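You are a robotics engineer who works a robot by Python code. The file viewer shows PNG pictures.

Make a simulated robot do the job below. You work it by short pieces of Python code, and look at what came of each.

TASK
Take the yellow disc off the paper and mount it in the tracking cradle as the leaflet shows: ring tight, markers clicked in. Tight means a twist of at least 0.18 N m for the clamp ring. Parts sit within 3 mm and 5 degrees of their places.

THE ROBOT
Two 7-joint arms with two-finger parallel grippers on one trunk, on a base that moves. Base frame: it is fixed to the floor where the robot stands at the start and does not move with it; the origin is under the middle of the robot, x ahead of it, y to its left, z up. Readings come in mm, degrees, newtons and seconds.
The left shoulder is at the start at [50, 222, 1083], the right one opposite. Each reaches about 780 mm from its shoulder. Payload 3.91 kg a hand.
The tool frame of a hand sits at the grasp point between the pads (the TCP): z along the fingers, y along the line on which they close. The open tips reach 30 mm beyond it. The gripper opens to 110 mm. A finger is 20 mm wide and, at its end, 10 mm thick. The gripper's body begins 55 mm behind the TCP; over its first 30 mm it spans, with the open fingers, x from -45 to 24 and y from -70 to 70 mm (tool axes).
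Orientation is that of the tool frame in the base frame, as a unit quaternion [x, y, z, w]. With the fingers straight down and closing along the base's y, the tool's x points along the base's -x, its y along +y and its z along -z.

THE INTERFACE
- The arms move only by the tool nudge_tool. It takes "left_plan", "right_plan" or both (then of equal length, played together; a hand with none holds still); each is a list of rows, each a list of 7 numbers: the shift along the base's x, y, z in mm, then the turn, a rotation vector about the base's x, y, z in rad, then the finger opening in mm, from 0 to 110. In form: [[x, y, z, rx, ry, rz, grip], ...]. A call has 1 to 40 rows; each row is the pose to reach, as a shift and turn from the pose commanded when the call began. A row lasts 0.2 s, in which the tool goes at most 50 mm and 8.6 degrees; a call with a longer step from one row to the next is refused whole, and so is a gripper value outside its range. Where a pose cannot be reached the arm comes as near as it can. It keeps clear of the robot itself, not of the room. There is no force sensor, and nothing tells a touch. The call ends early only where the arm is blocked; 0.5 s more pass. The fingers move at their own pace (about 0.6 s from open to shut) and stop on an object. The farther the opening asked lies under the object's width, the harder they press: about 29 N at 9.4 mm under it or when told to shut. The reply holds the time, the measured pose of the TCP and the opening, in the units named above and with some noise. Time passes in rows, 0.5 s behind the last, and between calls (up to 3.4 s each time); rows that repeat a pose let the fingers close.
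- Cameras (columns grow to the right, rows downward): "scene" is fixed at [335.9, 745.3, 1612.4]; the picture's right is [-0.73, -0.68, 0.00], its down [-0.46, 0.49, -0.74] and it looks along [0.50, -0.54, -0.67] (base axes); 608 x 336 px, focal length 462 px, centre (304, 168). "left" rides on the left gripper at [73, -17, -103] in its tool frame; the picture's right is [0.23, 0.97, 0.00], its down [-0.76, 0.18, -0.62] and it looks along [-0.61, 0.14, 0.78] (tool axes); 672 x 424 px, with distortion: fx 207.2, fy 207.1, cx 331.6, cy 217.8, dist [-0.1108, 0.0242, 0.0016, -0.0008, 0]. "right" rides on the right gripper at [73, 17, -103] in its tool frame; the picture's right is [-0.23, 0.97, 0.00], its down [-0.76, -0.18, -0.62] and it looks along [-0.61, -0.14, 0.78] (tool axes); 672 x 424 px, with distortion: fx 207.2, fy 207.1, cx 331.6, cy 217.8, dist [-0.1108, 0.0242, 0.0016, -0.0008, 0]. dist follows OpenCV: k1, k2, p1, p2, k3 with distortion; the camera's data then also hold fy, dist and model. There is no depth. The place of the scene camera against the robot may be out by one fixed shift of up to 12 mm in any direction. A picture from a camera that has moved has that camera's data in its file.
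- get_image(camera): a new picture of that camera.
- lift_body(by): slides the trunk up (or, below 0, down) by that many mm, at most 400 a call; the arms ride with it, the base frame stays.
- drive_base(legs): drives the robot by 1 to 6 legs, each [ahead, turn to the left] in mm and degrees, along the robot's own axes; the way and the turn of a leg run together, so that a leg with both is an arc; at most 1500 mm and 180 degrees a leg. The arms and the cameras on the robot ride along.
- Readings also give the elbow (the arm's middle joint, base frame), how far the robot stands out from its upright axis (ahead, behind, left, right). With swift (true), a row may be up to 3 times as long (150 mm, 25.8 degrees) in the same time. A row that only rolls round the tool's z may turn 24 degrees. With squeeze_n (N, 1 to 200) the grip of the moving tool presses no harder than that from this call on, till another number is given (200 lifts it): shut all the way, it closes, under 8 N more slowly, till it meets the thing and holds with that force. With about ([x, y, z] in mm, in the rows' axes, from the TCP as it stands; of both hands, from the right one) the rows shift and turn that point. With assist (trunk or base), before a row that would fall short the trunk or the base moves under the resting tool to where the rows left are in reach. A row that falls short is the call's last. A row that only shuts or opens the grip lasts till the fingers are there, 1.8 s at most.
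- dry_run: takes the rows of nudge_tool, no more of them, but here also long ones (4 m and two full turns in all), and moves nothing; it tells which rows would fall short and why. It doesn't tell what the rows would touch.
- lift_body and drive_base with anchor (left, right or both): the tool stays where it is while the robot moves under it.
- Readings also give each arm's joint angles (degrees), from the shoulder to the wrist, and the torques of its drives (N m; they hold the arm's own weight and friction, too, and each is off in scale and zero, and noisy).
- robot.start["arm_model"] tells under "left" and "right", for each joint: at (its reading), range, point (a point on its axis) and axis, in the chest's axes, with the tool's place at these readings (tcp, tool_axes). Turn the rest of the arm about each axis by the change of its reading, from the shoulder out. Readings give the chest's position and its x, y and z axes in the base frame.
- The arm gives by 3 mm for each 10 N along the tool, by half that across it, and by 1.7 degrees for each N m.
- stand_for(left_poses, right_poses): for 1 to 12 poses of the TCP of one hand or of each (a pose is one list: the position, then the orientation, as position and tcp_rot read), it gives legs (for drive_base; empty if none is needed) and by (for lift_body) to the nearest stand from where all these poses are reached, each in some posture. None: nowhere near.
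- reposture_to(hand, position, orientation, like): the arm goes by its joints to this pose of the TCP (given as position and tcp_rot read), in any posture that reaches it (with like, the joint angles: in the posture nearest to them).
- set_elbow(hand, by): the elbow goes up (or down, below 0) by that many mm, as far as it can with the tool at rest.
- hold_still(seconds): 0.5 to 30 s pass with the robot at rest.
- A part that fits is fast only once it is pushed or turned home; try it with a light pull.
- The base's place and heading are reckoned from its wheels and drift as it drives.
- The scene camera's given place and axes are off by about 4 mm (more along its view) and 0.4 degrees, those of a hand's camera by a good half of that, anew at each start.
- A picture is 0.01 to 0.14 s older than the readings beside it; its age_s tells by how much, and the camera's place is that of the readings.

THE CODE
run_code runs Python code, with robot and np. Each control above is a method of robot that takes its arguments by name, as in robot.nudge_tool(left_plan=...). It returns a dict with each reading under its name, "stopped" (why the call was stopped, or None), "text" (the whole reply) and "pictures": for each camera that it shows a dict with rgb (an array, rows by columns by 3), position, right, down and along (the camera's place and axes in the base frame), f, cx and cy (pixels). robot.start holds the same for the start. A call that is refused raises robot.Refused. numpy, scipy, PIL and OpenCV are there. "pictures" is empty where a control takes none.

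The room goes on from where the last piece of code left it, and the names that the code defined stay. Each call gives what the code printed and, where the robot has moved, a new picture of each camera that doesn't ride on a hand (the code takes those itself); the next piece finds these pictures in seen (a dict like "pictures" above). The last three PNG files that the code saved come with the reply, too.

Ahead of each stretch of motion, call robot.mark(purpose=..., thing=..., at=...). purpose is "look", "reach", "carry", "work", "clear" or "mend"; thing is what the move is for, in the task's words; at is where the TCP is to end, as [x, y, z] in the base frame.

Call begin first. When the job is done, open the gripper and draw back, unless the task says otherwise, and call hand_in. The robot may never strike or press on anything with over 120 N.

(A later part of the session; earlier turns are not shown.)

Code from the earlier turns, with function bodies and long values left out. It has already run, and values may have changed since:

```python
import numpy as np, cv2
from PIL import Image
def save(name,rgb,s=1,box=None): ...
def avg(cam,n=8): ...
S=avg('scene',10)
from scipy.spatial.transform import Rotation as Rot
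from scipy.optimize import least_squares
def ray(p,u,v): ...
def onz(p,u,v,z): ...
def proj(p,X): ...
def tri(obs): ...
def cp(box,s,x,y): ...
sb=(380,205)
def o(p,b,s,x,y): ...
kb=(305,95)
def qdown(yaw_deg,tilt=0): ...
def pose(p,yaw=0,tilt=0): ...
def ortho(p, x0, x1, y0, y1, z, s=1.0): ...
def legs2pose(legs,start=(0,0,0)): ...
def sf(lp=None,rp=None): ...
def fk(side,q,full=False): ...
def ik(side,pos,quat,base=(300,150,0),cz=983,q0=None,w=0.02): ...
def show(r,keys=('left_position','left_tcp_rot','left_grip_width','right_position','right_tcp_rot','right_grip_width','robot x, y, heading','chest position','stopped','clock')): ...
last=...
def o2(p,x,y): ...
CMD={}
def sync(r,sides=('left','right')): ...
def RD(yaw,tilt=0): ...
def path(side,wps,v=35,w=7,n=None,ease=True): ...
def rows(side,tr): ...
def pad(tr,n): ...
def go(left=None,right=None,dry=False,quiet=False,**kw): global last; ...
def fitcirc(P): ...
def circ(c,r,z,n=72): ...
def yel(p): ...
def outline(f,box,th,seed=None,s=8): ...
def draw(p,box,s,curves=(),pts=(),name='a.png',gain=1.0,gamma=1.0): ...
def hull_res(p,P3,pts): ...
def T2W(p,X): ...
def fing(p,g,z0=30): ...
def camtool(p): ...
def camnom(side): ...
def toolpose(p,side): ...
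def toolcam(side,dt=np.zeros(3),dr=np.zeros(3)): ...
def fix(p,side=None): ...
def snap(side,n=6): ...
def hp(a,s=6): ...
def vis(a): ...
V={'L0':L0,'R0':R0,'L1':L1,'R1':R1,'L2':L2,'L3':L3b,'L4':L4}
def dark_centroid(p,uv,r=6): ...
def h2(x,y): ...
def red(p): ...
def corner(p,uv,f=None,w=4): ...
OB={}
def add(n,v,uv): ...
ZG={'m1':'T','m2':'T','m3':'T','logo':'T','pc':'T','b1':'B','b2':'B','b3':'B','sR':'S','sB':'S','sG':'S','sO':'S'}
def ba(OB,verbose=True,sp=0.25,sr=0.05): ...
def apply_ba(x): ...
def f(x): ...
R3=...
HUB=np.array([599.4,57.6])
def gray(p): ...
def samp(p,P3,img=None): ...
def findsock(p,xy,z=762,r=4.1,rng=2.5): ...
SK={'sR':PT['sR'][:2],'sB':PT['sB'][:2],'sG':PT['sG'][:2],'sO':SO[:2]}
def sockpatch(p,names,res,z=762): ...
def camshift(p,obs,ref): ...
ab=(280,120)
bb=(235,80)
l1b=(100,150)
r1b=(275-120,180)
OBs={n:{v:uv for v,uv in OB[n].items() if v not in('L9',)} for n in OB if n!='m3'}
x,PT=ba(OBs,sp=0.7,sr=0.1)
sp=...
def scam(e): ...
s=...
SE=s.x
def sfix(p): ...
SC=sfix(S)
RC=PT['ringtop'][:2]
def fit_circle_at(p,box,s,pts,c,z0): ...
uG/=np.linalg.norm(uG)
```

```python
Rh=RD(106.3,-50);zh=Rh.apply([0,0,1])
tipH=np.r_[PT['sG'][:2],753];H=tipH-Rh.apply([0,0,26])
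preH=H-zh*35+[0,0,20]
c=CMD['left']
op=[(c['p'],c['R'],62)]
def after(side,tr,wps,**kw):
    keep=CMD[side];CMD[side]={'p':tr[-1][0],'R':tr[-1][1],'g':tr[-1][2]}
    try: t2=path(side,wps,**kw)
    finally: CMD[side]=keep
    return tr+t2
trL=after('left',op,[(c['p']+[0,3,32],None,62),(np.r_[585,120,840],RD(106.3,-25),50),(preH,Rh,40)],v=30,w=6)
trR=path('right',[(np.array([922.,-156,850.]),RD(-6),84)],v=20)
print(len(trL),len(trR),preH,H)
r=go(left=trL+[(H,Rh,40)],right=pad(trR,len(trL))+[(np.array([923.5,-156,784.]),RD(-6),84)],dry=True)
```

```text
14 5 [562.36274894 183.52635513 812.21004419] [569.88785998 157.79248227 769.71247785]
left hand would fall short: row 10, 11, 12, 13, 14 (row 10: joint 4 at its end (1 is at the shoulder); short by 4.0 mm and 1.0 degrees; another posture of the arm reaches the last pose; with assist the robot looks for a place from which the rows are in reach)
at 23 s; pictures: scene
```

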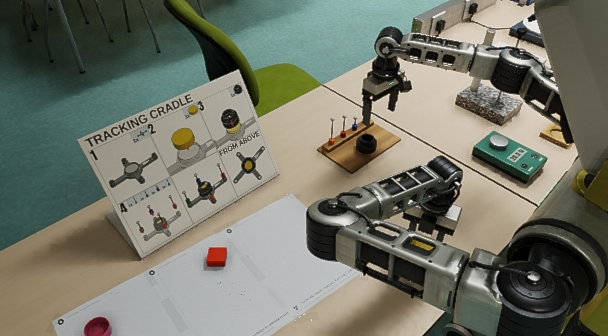

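```python
Rh=RD(90,-50);zh=Rh.apply([0,0,1]);print(Rh.as_matrix().round(2))
lowc=np.array([-9.6,0,30])   # lowest pad corner
H=np.r_[PT['sG'][:2]+[0,-1],751.5]-Rh.apply(lowc);print(H,'upper corner',H+Rh.apply([9.6,0,30]))
preH=H+[0,12,26]
trL=after('left',op,[(c['p']+[0,2,26],None,62),(np.r_[585,115,822],RD(98,-25),50),(preH,Rh,40)],v=30,w=6)
r=go(left=trL+[(H,Rh,40)],right=pad(trR,len(trL))+[(np.array([923.5,-156,784.]),RD(-6),84)],dry=True)
for p,R,g in trL: print(p.round(),min((p+R.apply([sx*10,sy*(g/2+5),30]))[2] for sx in(-1,1) for sy in(-1,1)).round(1),g)
```

```text
[[-0.   -1.   -0.  ]
 [-0.64  0.   -0.77]
 [ 0.77 -0.   -0.64]]
[575.47794248 154.48646324 778.13765494] upper corner [575.47794248 125.33436889 766.20805331]
every row is in reach
[600.  56. 798.] 768.4 62
[600.  57. 805.] 775.2 62.0
[600.  58. 821.] 791.4 62.0
[600.  61. 824.] 793.7 60.563893331222054
[597.  70. 824.] 792.8 58.221174820998094
[594.  83. 824.] 792.0 55.87845631077413
[590.  96. 823.] 791.3 53.535737800550166
[586. 109. 822.] 790.8 51.193019290326205
[584. 120. 821.] 790.1 49.04191731675188
[582. 130. 819.] 788.4 47.08965189156524
[580. 141. 816.] 785.9 45.1373864663786
[578. 151. 812.] 782.8 43.18512104119197
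[577. 159. 808.] 779.8 41.455980031449926
[576. 164. 805.] 777.9 40.410131920523185
[575. 166. 804.] 777.2 40.0
at 23 s; pictures: scene
```

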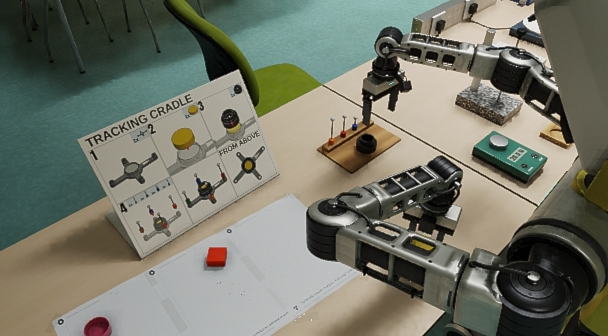

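```python
robot.mark(purpose='clear',thing='yellow disc',at=list(map(float,preH)))
go(left=trL,right=[(CMD['right']['p'],CMD['right']['R'],90)]*7+path('right',[(np.array([922.,-156,850.]),RD(-6),84)],n=8))
L10=snap('left');R4=snap('right');V['L10']=L10;V['R4']=R4
save('left.png',L10['rgb'],2);save('right.png',R4['rgb'],2)
```

```text
left pos [576.0, 167.0, 804.7] err [0.5 0.5 0.6] rot err [ 0.24 -0.32 -0.12] grip 40.5 
  q [65.8, 67.5, -103.0, 132.7, -91.6, 26.4, -39.5] tau [6.65, 1.34, 4.31, 3.52, 0.12, -0.55, 0.09]
right pos [920.6, -155.2, 849.8] err [-1.4  0.8 -0.2] rot err [0.   0.   0.16] grip 84.1 
  q [84.7, 15.0, -87.1, 30.7, -93.9, 86.4, -159.6] tau [17.18, 1.07, 5.1, 2.02, 0.04, 0.02, 0.27]
stopped None chest [301.4, 77.6, 1084.7] t 26.5
left tcp(cam) [575.78 167.6  803.67] - cmd [ 0.3   1.11 -0.47] rot [ 0.24 -0.23 -0.2 ]
right tcp(cam) [ 921.89 -154.97  849.93] - cmd [-0.11  1.03 -0.07] rot [-0.1   0.01  0.2 ]
at 27 s; pictures: scene, left.png, right.png
```

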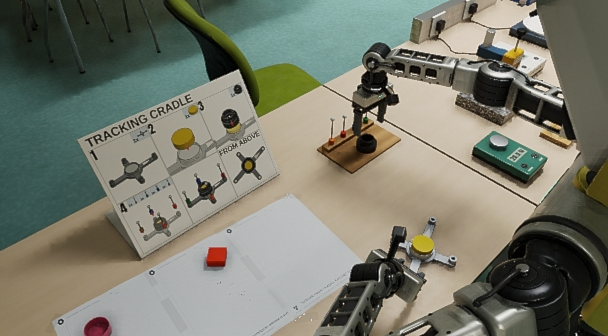

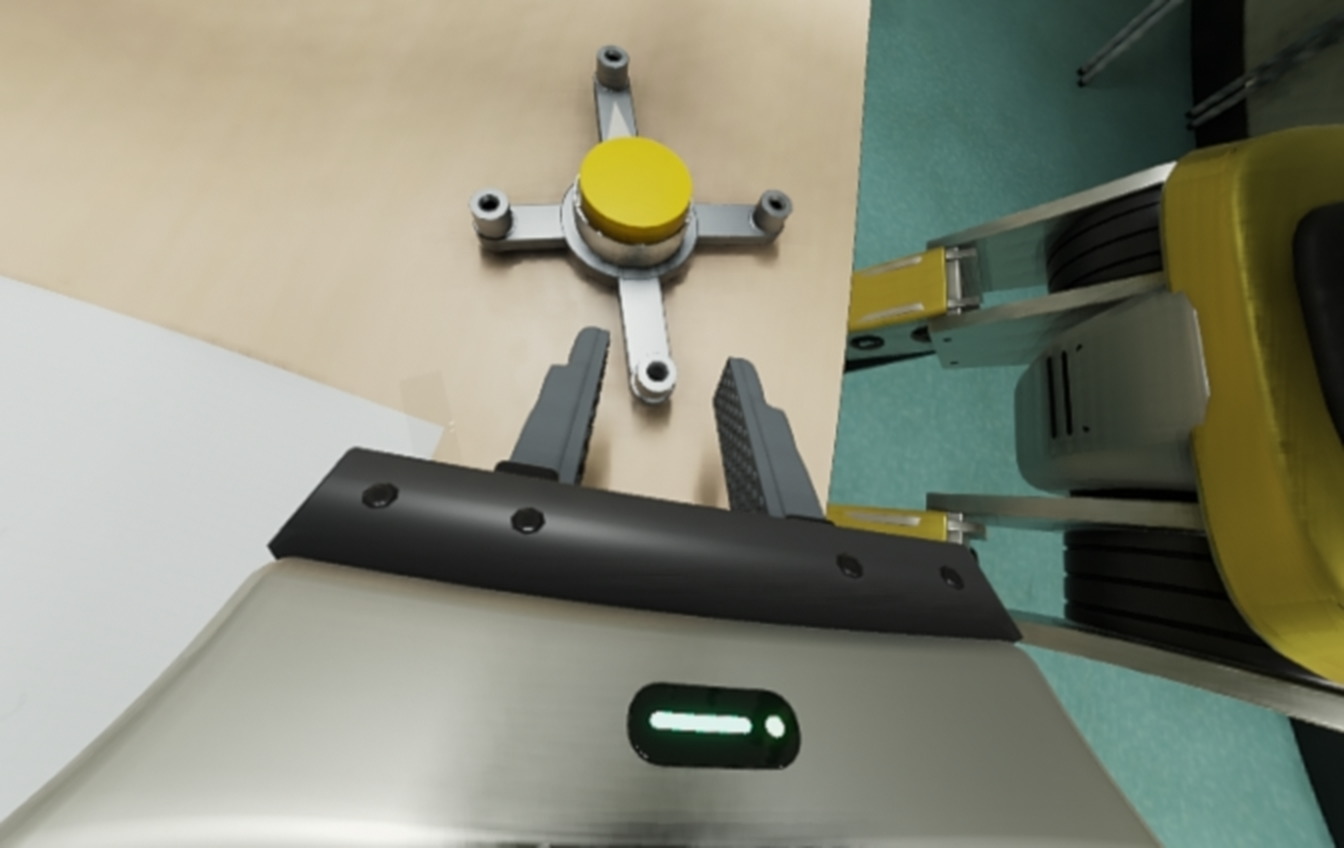

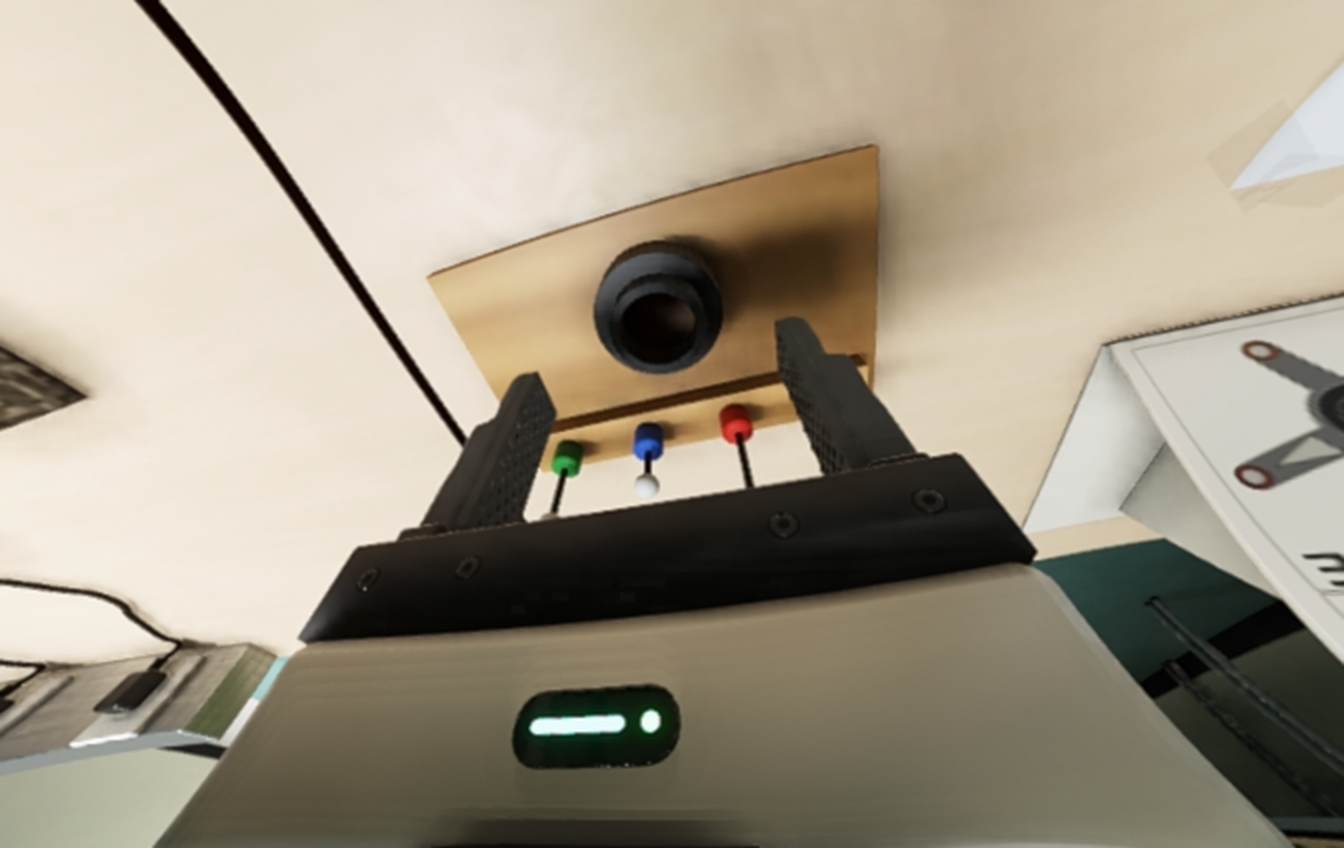

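```python
res={n:findsock(L10,SK[n])[0] for n in SK};print(res)
Image.fromarray(sockpatch(L10,list(res),res)).save('c.png')
for n in res: add(n,'L10',proj(L10,np.r_[res[n],762])[0])
draw(L10,(270,55,365,150),12,name='a.png')
draw(R4,(285,110,375,195),12,name='b.png',gamma=0.55)
```

```text
{'sR': array([626.08063971, -33.80901411]), 'sB': array([661.64897575,  75.20876789]), 'sG': array([575.92013218, 138.732394  ]), 'sO': array([530.35951475,  37.31397536])}
at 27 s; pictures: c.png, a.png, b.png
```

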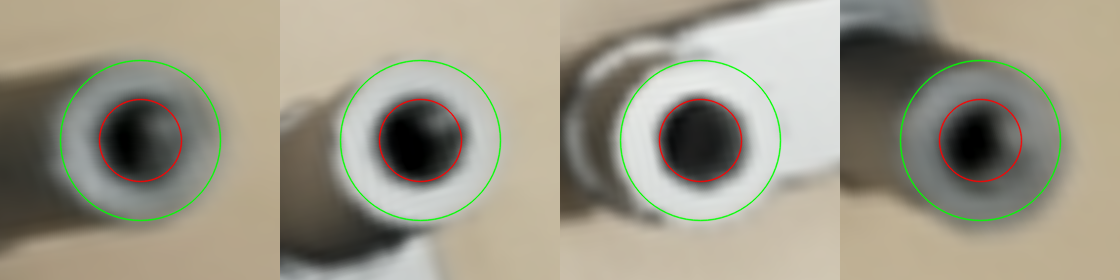

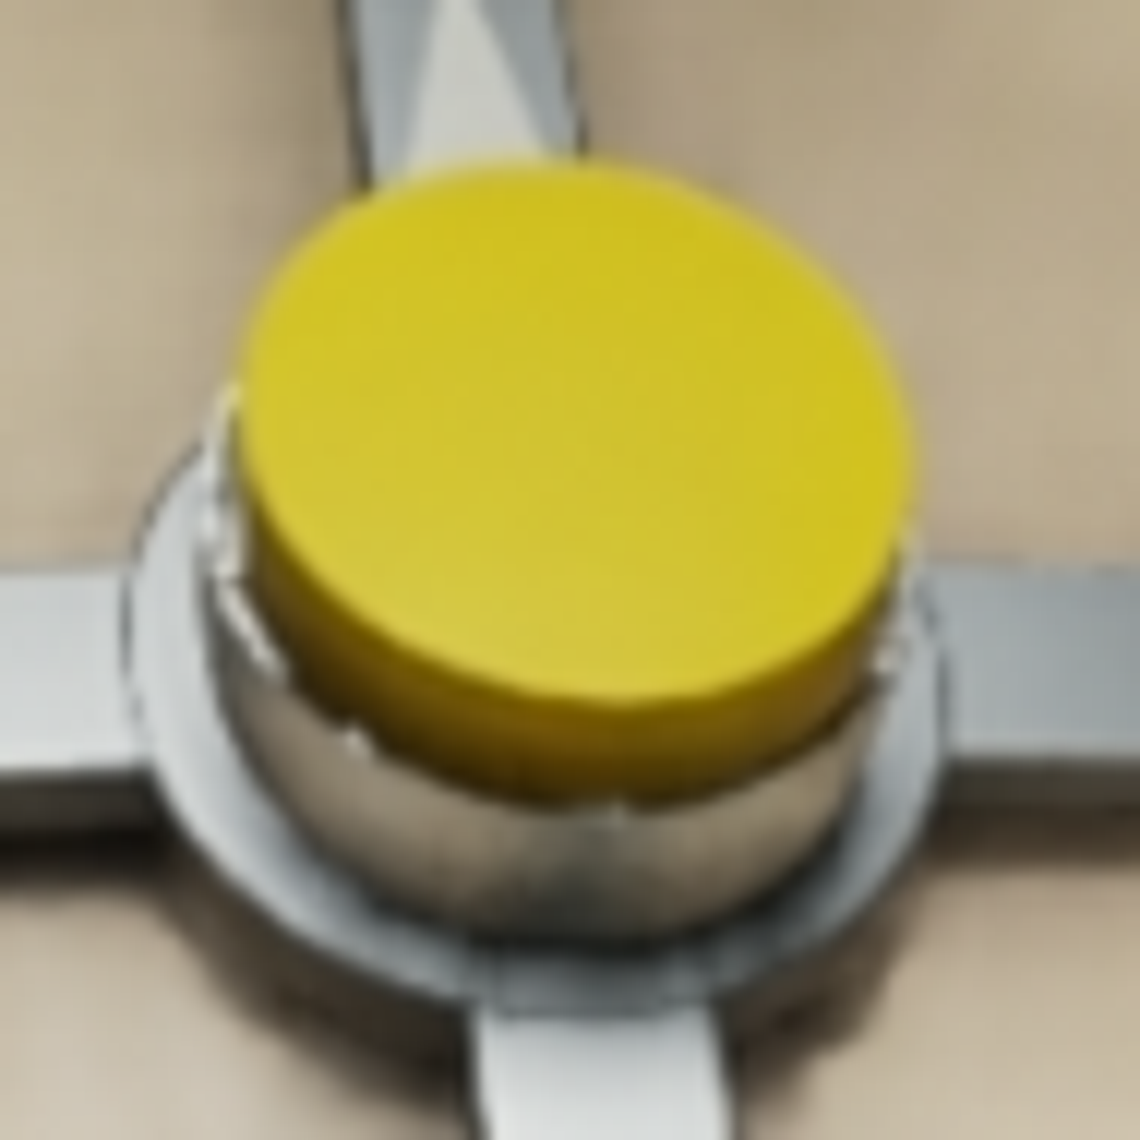

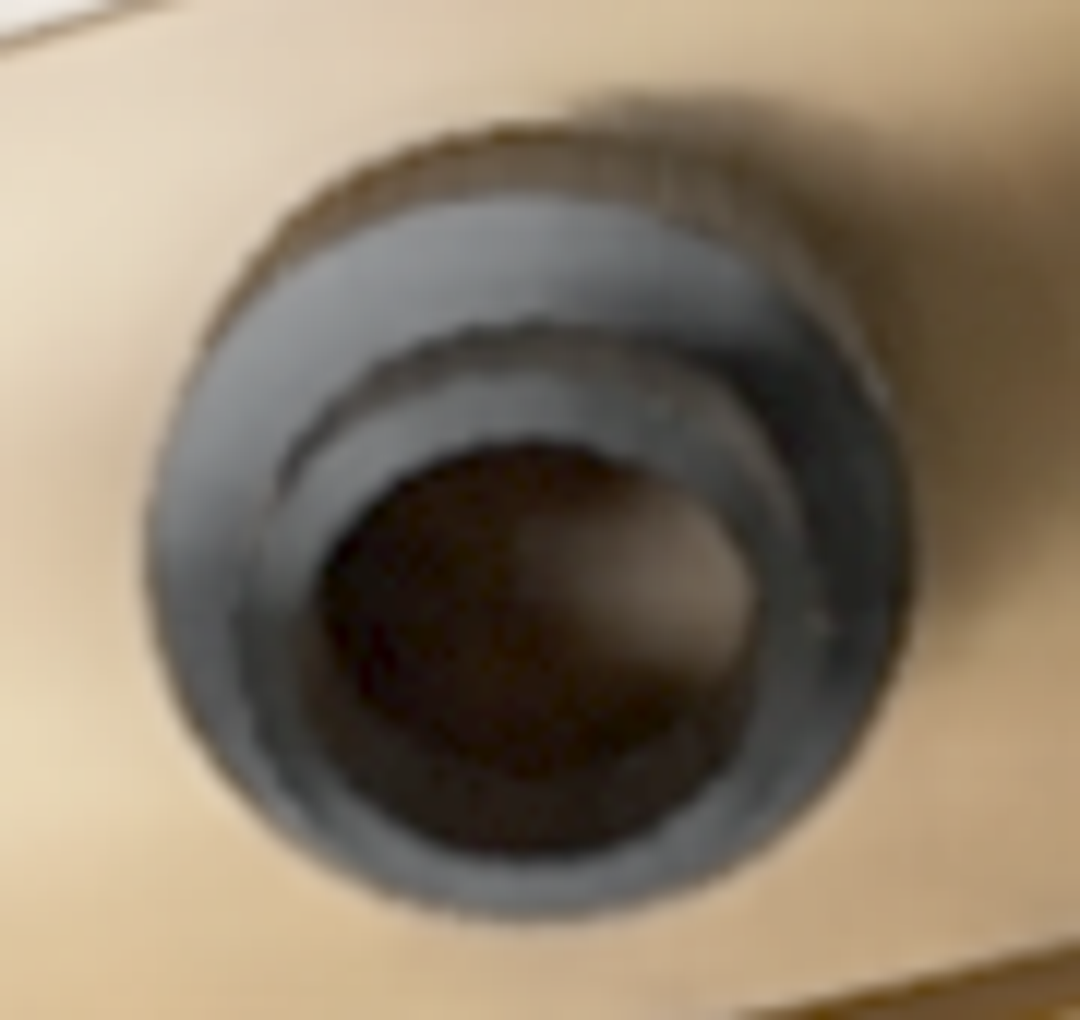

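```python
b10=(270,55);Hc=np.array([599.6,57.3])
dtop=[(240,410),(290,265),(375,195),(540,158),(700,190),(850,305),(917,470),(880,590),(760,675),(620,700),(450,665),(300,560)]
print('disc top',fit_circle_at(L10,b10,12,dtop,Hc,780))
for z in (776,778,780): print(z,fitcirc(np.array([onz(L10,*cp(b10,12,*q),z) for q in dtop])))
print('rim',fit_circle_at(L10,b10,12,[(228,400),(205,520),(262,660),(355,740),(500,805),(615,818),(780,770),(882,675),(912,560)],Hc,765))
print('hub foot',fit_circle_at(L10,b10,12,[(212,660),(290,820),(430,920),(600,950),(740,915),(850,800)],Hc,750))
print('flange',fit_circle_at(L10,b10,12,[(175,470),(128,620),(170,780),(300,920),(450,1000),(740,990),(890,860),(945,700)],Hc,750))
b4=(285,110)
curves={'in':[(R3,ab,9,[(403,405),(450,315),(535,283),(625,315),(667,400),(630,495),(535,533),(440,495)]),(R4,b4,12,[(312,600),(380,490),(530,440),(680,490),(755,610),(735,750),(640,835),(530,862),(400,820)])],
 'sh':[(R3,ab,9,[(307,370),(335,265),(420,180),(520,152),(630,172),(757,350),(715,470),(360,480)]),(R4,b4,12,[(143,560),(185,385),(300,255),(430,203),(540,190),(690,228),(917,560),(870,715),(190,735)])],
 'bot':[(R3,ab,9,[(345,205),(400,143),(470,105),(540,97),(620,112),(700,180)]),(R4,b4,12,[(240,275),(320,193),(430,138),(530,122),(620,133)])]}
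def f(x):
    r=[]
    for i,k in enumerate(curves):
        for p,b,s_,pts in curves[k]:
            for q in pts: r.append(np.linalg.norm(onz(p,*cp(b,s_,*q),x[5+i])[:2]-x[:2])-x[2+min(i,1)])
    return np.r_[r,(x[7]-744.5)*0.5,x[4]*0.01]
s=least_squares(f,[922,-156,17,30,0,783,768,745]);print(s.x.round(2),np.std(s.fun));RG=s.x
```

```text
disc top (array([ 24.6, 775. ]), np.float64(0.41))
776 (array([599.02695289,  58.20476709]), np.float64(24.459540658269713), np.float64(0.18322604086874916))
778 (array([598.93258366,  60.10612195]), np.float64(24.129825781734702), np.float64(0.18075615182681654))
780 (array([598.83821443,  62.00747681]), np.float64(23.800110905197933), np.float64(0.17828626278487036))
rim (array([ 27. , 765.1]), np.float64(0.17))
hub foot (array([ 27.4, 748.3]), np.float64(0.52))
flange (array([ 33.7, 749.4]), np.float64(0.43))
[ 922.79 -155.74   16.66   29.42   -0.    783.13  769.36  745.91] 0.4729827278084133
at 27 s; pictures: none, as the robot has not moved
```

```python
GR=np.array([922.8,-155.7,784.])
robot.mark(purpose='reach',thing='clamp ring',at=list(map(float,GR)))
go(right=path('right',[(GR-[-0.3,0.9,0],None,76)],v=22))
R5=snap('right');V['R5']=R5
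def ringc(c,z0): return [circ(c,29.4,z0),circ(c,29.4,z0+24),circ(c,16.7,z0+38)]
draw(R5,(230,110,440,270),6,ringc(RG[:2],745.3),name='a.png',gamma=0.6)
```

```text
right pos [922.4, -155.4, 784.4] err [-0.7  1.2  0.4] rot err [ 0.13  0.22 -0.42] grip 76.2 
  q [78.7, 7.5, -87.3, 15.3, -94.0, 79.6, -166.9] tau [16.81, 1.06, 3.36, 2.08, 0.05, -0.09, 0.26]
stopped None chest [301.4, 77.6, 1084.7] t 28.2
right tcp(cam) [ 923.23 -155.23  784.6 ] - cmd [0.13 1.37 0.6 ] rot [ 0.12  0.12 -0.18]
at 28 s; pictures: scene, a.png
```

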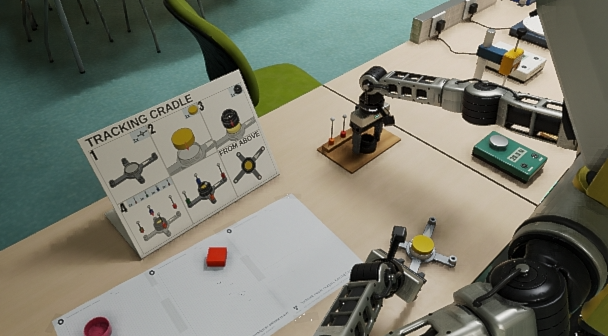

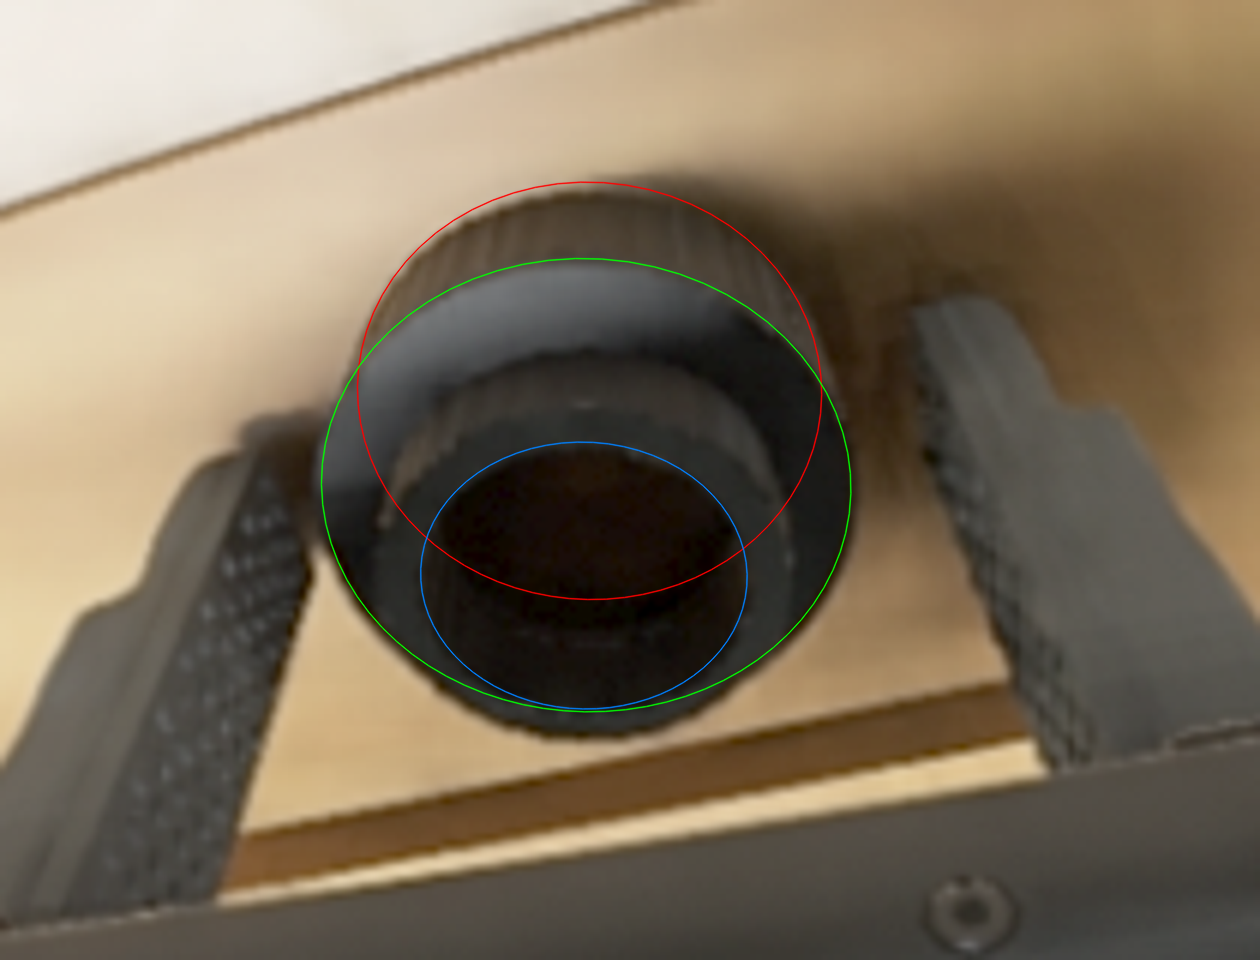

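```python
c=CMD['right']
go(right=[(c['p'],c['R'],66),(c['p'],c['R'],0),(c['p'],c['R'],0),(c['p'],c['R'],0)],squeeze_n=20)
R6=snap('right');V['R6']=R6
draw(R6,(260,120,400,250),8,ringc([923.5,-155.7],745.3),name='a.png',gamma=0.6)
c=CMD['right']
trR=path('right',[(c['p']+[-8,2,35],RD(-6),0),(np.array([760,-55,860.]),RD(28),0),(np.r_[Hc,830],RD(78),0)],v=36)
offL=np.array([0.4,0.8,0])
trL=[(CMD['left']['p'],Rh,40)]*8+path('left',[(H-offL,Rh,28)],n=7)
print(len(trR))
r=go(left=trL,right=trR,dry=True)
```

```text
right pos [922.4, -155.5, 784.2] err [-0.7  1.1  0.2] rot err [ 0.01  0.23 -0.42] grip 59.3 
  q [78.7, 7.5, -87.3, 15.3, -94.0, 79.6, -166.9] tau [17.06, 0.56, 3.43, 1.78, 0.06, -0.01, 0.19]
stopped None chest [301.4, 77.6, 1084.7] t 29.5
right tcp(cam) [ 923.12 -155.39  784.41] - cmd [0.02 1.21 0.41] rot [ 0.1   0.12 -0.19]
18
every row is in reach
at 30 s; pictures: scene, a.png
```

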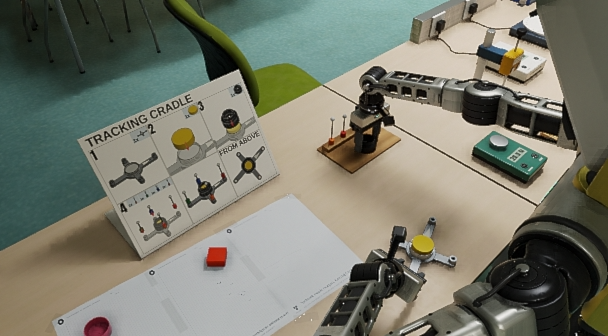

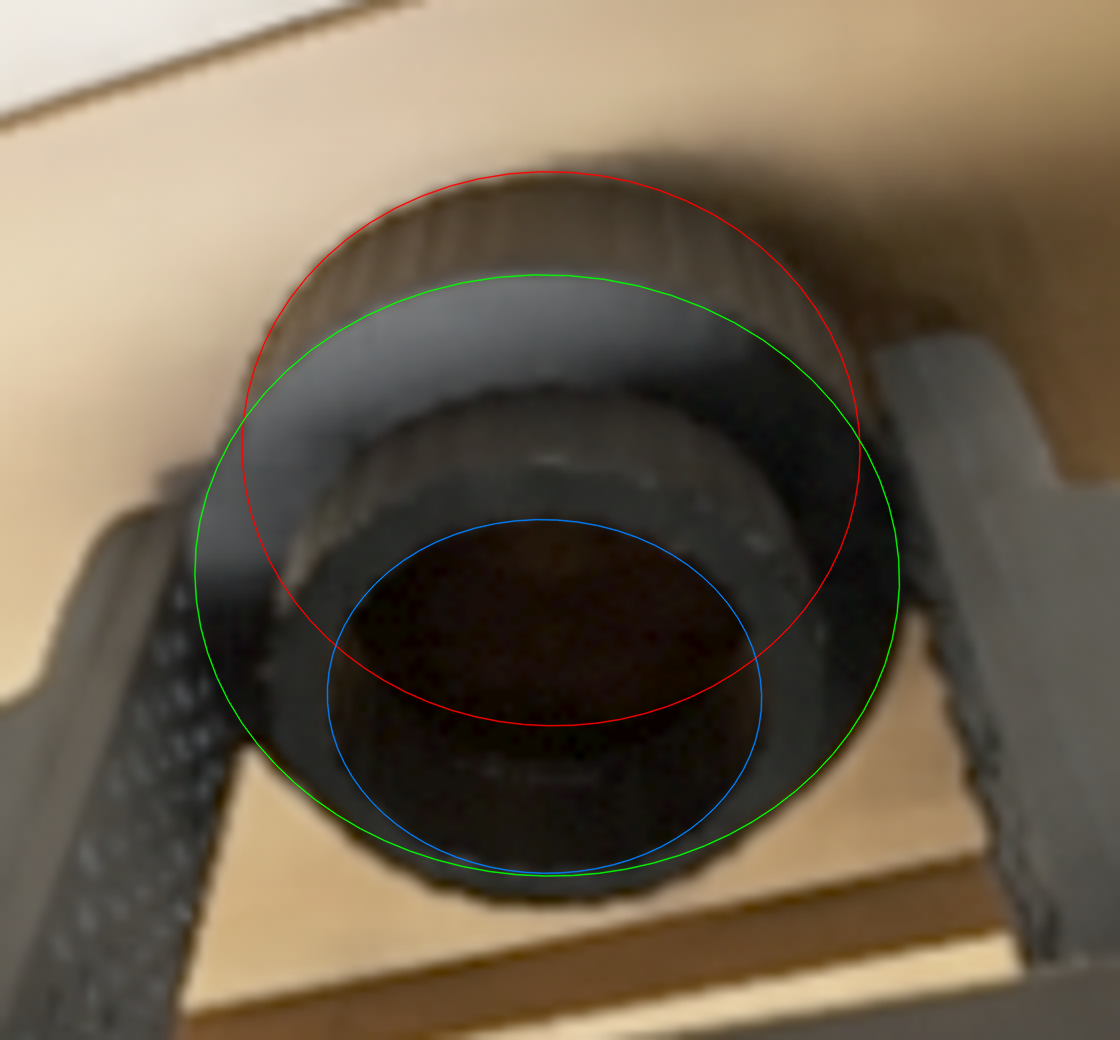

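```python
robot.mark(purpose='carry',thing='clamp ring',at=[599.6,57.3,803.])
go(left=trL,right=trR)
L11=snap('left');R7=snap('right');V['L11']=L11;V['R7']=R7
save('left.png',L11['rgb'],2);save('right.png',R7['rgb'],2)
```

```text
left pos [575.4, 153.8, 779.4] err [0.3 0.1 1.3] rot err [ 0.24 -0.32 -0.12] grip 28.9 
  q [62.5, 63.0, -104.0, 129.4, -97.7, 23.8, -35.9] tau [6.91, 2.05, 4.57, 3.78, 0.16, -0.67, 0.06]
right pos [598.8, 56.1, 828.8] err [-0.8 -1.2 -1.2] rot err [-0.23  0.11 -0.09] grip 59.7 
  q [80.2, 19.1, -94.8, 119.5, -101.9, 87.7, -158.0] tau [10.73, -0.13, 7.6, 2.31, 0.1, -0.09, 0.17]
stopped None chest [301.4, 77.6, 1084.7] t 33.6
left tcp(cam) [576.23 152.24 778.07] - cmd [ 1.15 -1.45 -0.07] rot [ 0.2  -0.33 -0.31]
right tcp(cam) [598.93  56.78 828.51] - cmd [-0.67 -0.52 -1.49] rot [-0.02  0.11 -0.1 ]
at 34 s; pictures: scene, left.png, right.png
```

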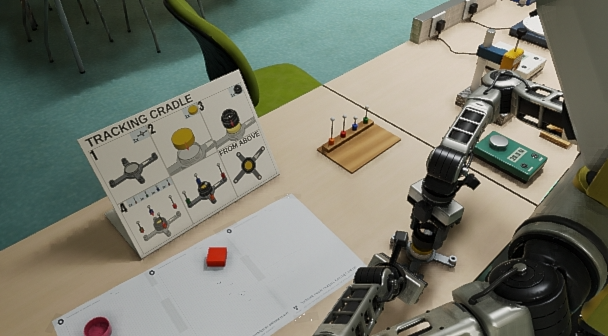

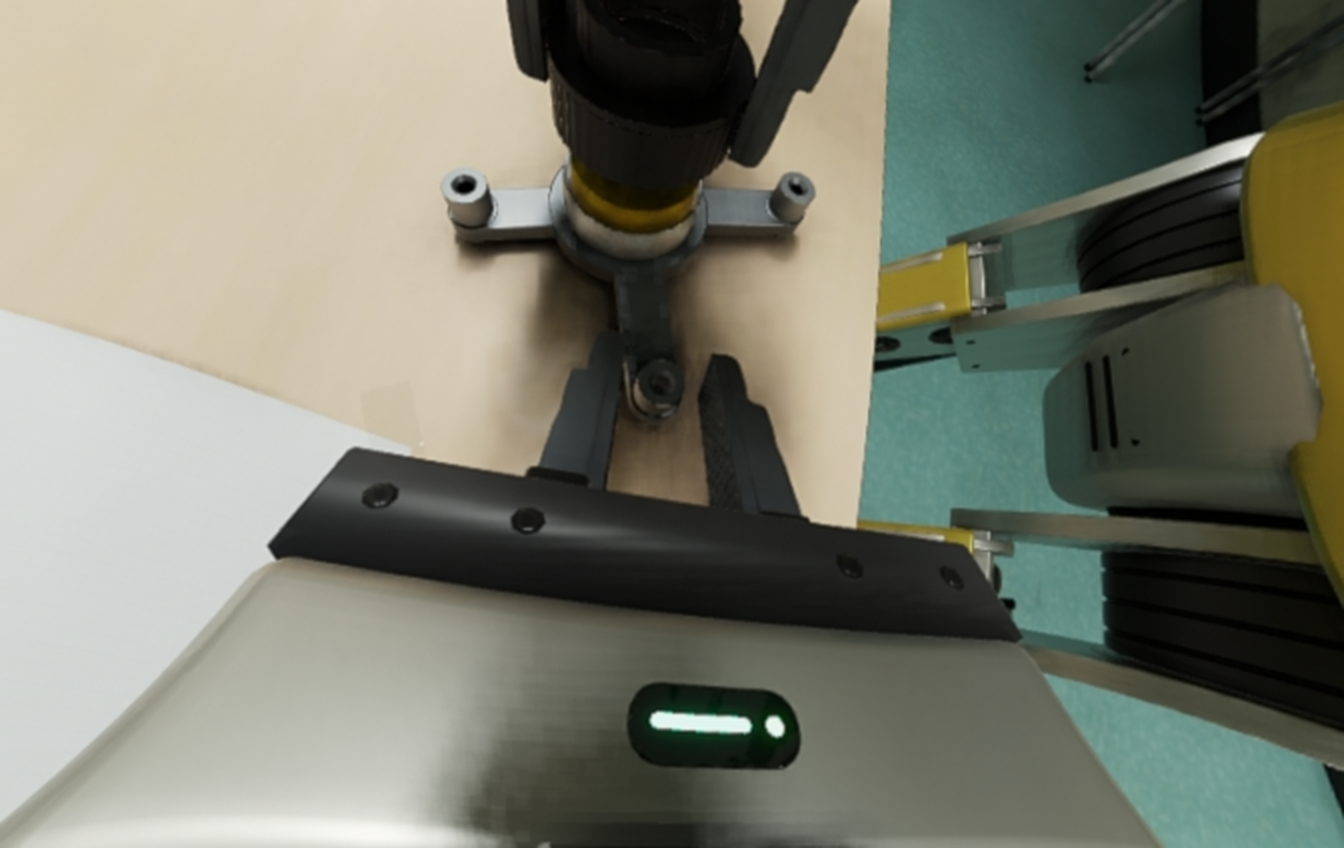

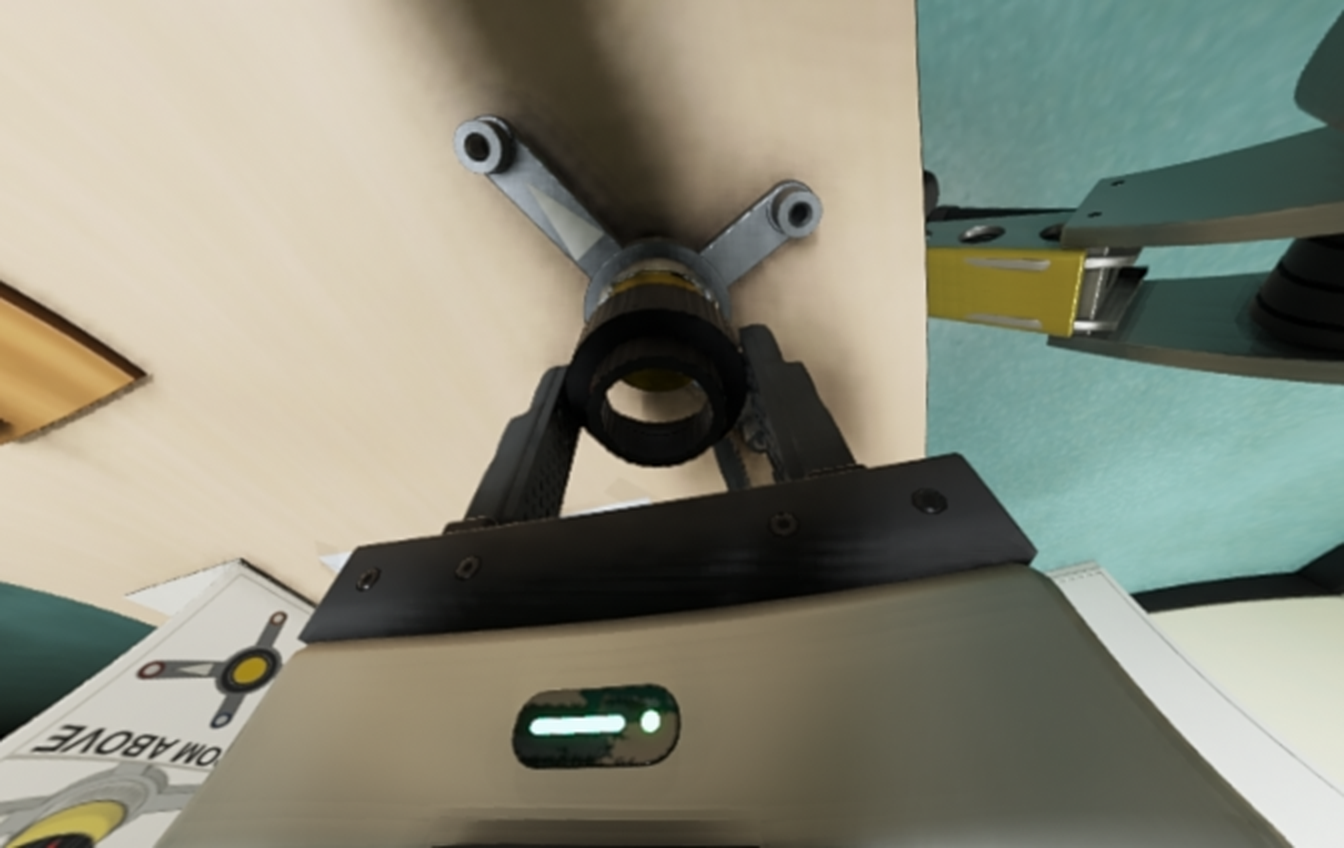

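```python
robot.mark(purpose='work',thing='tracking cradle (hold it steady)',at=list(map(float,H)))
c=CMD['left']
go(left=[(c['p'],Rh,0)]*3,squeeze_n=20)
L12=snap('left');R8=snap('right');V['L12']=L12;V['R8']=R8
ims=[]
for p,ns in[(L11,['sB','sG','sO']),(L12,['sB','sG','sO']),(R7,['sR','sO']),(R8,['sR','sO'])]:
    res={n:findsock(p,SK[n])[0] for n in ns};print({n:res[n].round(2) for n in res});ims.append(sockpatch(p,ns,res))
Image.fromarray(np.vstack([np.hstack([ims[0],ims[2]]),np.hstack([ims[1],ims[3]])])).save('c.png')
rt=np.array([-0.4,0,39.1])
def ringw(p):
    a=np.linspace(0,2*np.pi,72)
    return [T2W(p,np.c_[rt[0]+r*np.cos(a),rt[1]+r*np.sin(a),np.full(72,rt[2]-h)]) for r,h in[(29.9,0),(29.9,24),(16.7,38)]]
draw(L12,(250,0,400,150),8,ringw(R8)[:2]+[circ(Hc,27,765.1),circ(Hc,33.7,749.4)],name='a.png',gamma=0.55)
draw(R8,(270,105,390,240),9,ringw(R8)+[circ(Hc,27,765.1),circ(Hc,33.7,749.4)],name='b.png',gamma=0.55)
```

```text
left pos [575.6, 153.8, 779.4] err [0.5 0.1 1.3] rot err [ 0.06 -0.21 -0.26] grip 16.1 
  q [62.6, 62.9, -103.9, 129.3, -97.3, 23.8, -36.2] tau [6.87, 1.49, 4.43, 3.94, 0.18, -0.64, 0.05]
stopped None chest [301.5, 77.6, 1084.7] t 34.7
left tcp(cam) [576.51 152.39 778.18] - cmd [ 1.44 -1.3   0.04] rot [ 0.21 -0.25 -0.39]
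right tcp(cam) [599.3   56.66 828.52] - cmd [-0.3  -0.64 -1.48] rot [-0.01  0.11 -0.17]
{'sB': array([662.26,  72.92]), 'sG': array([577.6 , 137.19]), 'sO': array([531.02,  36.22])}
{'sB': array([662.24,  73.21]), 'sG': array([578.15, 141.18]), 'sO': array([531.07,  35.98])}
{'sR': array([626.81, -33.69]), 'sO': array([530.44,  36.59])}
{'sR': array([626.62, -33.73]), 'sO': array([530.09,  36.45])}
at 35 s; pictures: scene, c.png, a.png, b.png
```

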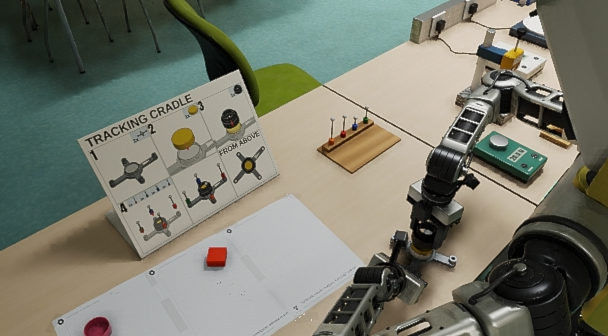

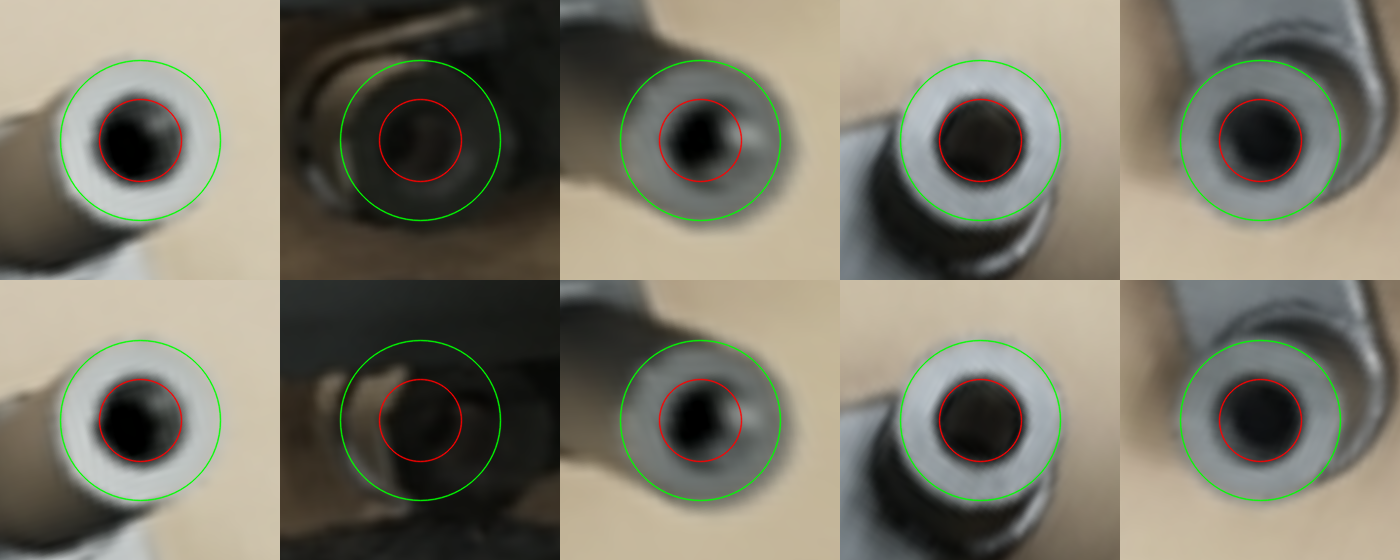

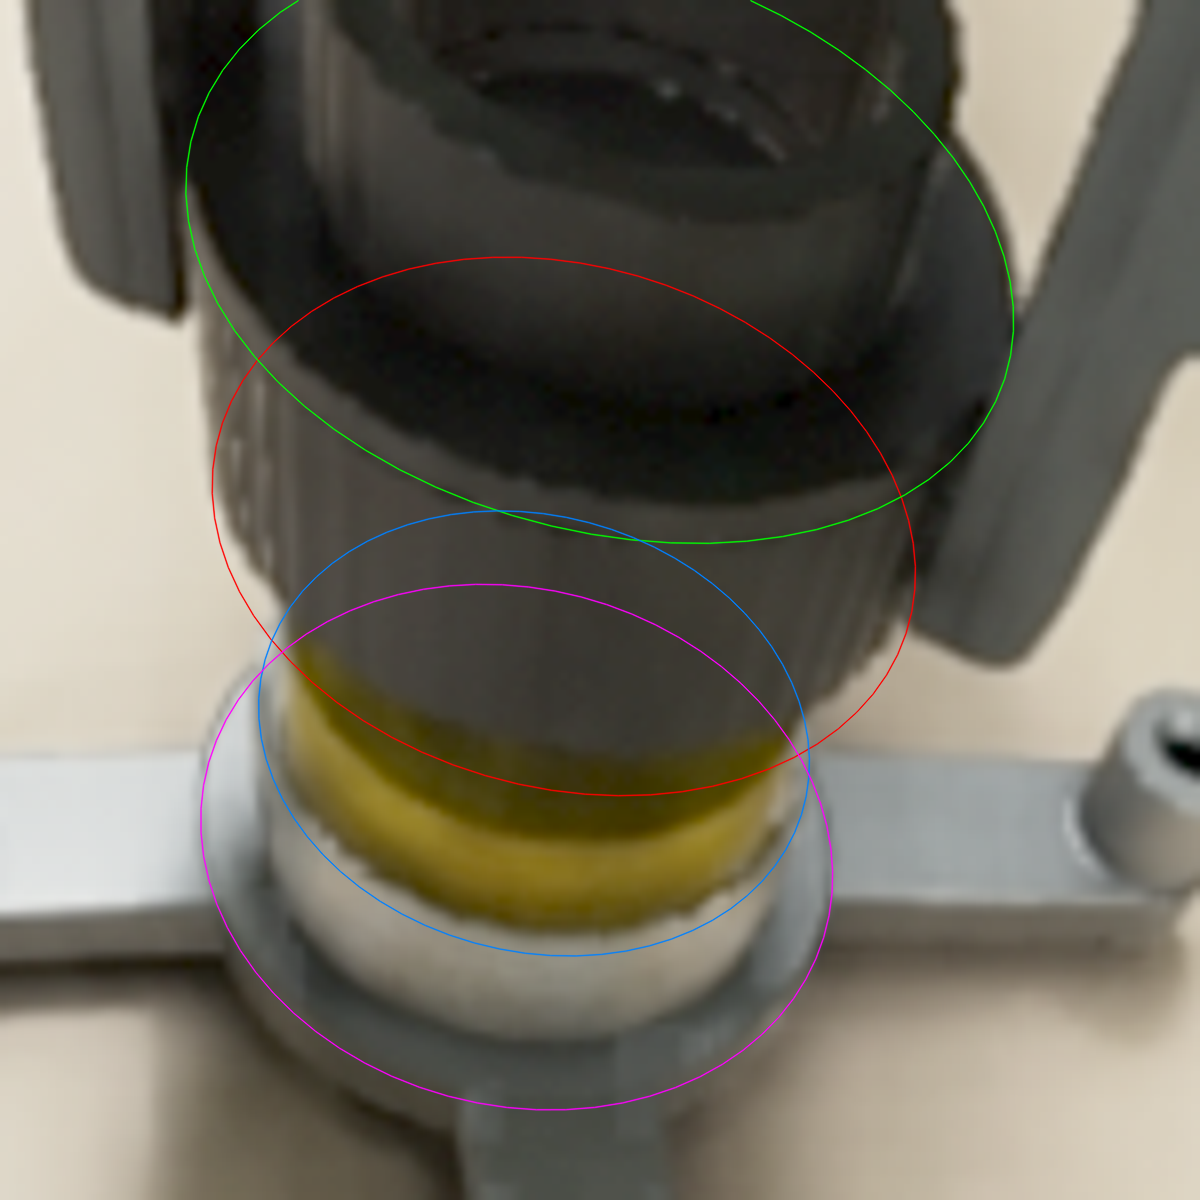

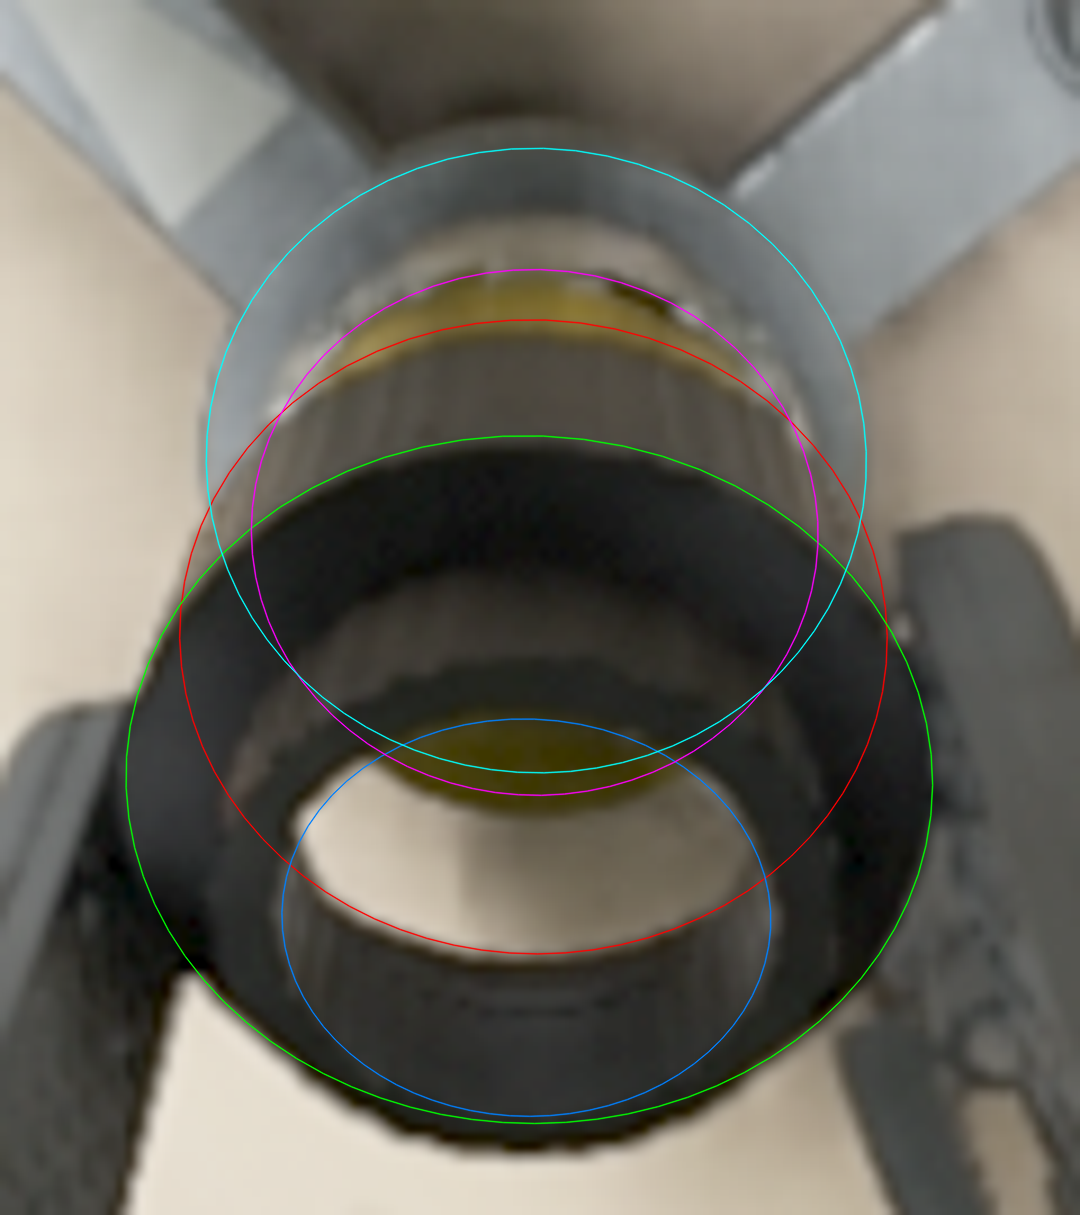

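```python
OBs={n:{v:uv for v,uv in OB[n].items() if v not in()} for n in OB if n!='m3'}
for p,v,ns in[(L11,'L11',['sB','sO']),(R7,'R7',['sR','sO'])]:
    for n in ns: OBs[n][v]=tuple(proj(p,np.r_[findsock(p,SK[n])[0],762])[0]);OB[n][v]=OBs[n][v]
x,PT=ba(OBs,sp=0.7,sr=0.1,verbose=False);apply_ba(x)
SK={n:PT[n][:2] for n in SK};ZS=np.mean([PT[n][2] for n in SK]);print(SK,ZS)
a,b,c_,d=SK['sR'],SK['sG'],SK['sB'],SK['sO']
t=np.linalg.solve(np.c_[b-a,-(d-c_)],c_-a);Hc=a+t[0]*(b-a);print('hub',Hc,[round(np.linalg.norm(q-Hc),1) for q in(a,b,c_,d)],[round(np.degrees(np.arctan2(*(q-Hc)[::-1])),1) for q in(a,b,c_,d)])
def relock(p,ns,prior=0.9):
    obs={n:proj(p,np.r_[findsock(p,SK[n],ZS,rng=3.5)[0],ZS])[0] for n in ns}
    s=least_squares(lambda d:np.r_[np.concatenate([proj(p,np.r_[SK[n],ZS]-d)[0]-obs[n] for n in obs])/0.3,d/prior/1.5],[0,0,0])
    q=dict(p);q['position']=p['position']+s.x;q['tcp']=p['tcp']+s.x
    print(' shift',s.x.round(2),'res',(s.fun[:-3]*0.3).round(2),'tcp',q['tcp'].round(2));return q
La=relock(L12,['sB','sO']);Ra=relock(R8,['sR','sO'])
bl=(250,0);br=(270,105)
E=[(La,bl,8,0,[(200,420),(225,525),(270,590),(400,695),(500,740),(620,760),(740,745),(830,700),(893,640)]),
   (La,bl,8,24,[(188,150),(230,270),(330,385),(480,465),(680,505),(860,485),(990,395),(1015,260)]),
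   (Ra,br,9,0,[(215,515),(290,415),(400,352),(530,332),(660,352),(770,410),(850,505)]),
   (Ra,br,9,24,[(200,585),(330,487),(530,445),(720,480),(850,575),(130,720),(190,975)])]
def f(x):
    return np.array([np.linalg.norm(onz(p,*cp(b,s_,*q),x[2]+(x[4] if h else 0))[:2]-x[:2])-x[3] for p,b,s_,h,pts in E for q in pts])
s=least_squares(f,[599,57,790,29.5,24]);print(s.x.round(2),np.std(s.fun).round(2),'offset',(s.x[:2]-Hc).round(2));RW=s.x
print('ring in tool',Ra['rot'].inv().apply(RW[:3]-Ra['tcp']))
cv=[circ(RW,RW[3],RW[2]),circ(RW,RW[3],RW[2]+RW[4]),circ(Hc,27,765.1),circ(Hc,33.7,749.4),circ(Hc,24.6,776)]
draw(La,(250,0,400,150),8,cv,name='a.png',gamma=0.55);draw(Ra,(270,105,390,240),9,cv,name='b.png',gamma=0.55)
```

```text
cost 30.2 n 99
left [-1.28  0.28  0.73  0.03 -0.13 -0.05] [0.41 0.29 0.52 0.09 0.11 0.07]
right [-0.91  2.2   0.78  0.12 -0.03 -0.17] [0.44 0.37 0.56 0.11 0.13 0.09]
finger [ 9.58  1.15 29.88] {'B': (np.float64(761.1), np.float64(0.84)), 'D': (np.float64(745.22), np.float64(1.61)), 'M': (np.float64(776.91), np.float64(1.92)), 'S': (np.float64(762.59), np.float64(0.63)), 'T': (np.float64(740.27), np.float64(0.89))}
{'sR': array([625.91366705, -32.64277389]), 'sB': array([660.97263031,  74.94436259]), 'sG': array([575.80540482, 138.43572727]), 'sO': array([530.39402347,  37.39213137])} 762.5938233013181
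hub [599.57356367  57.28701425] [np.float64(93.7), np.float64(84.6), np.float64(63.9), np.float64(72.0)] [np.float64(-73.7), np.float64(106.3), np.float64(16.0), np.float64(-164.0)]
 shift [-0.9   0.89 -0.17] res [-0.01  0.19  0.06 -0.17] tcp [575.61 153.28 778.01]
 shift [-0.06  0.94 -0.54] res [ 0.09 -0.28 -0.1   0.32] tcp [599.24  57.6  827.99]
[598.69  57.52 792.94  29.69  22.7 ] 0.27 offset [-0.89  0.23]
ring in tool [ 0.17014677  0.46198443 35.05116634]
at 35 s; pictures: a.png, b.png
```

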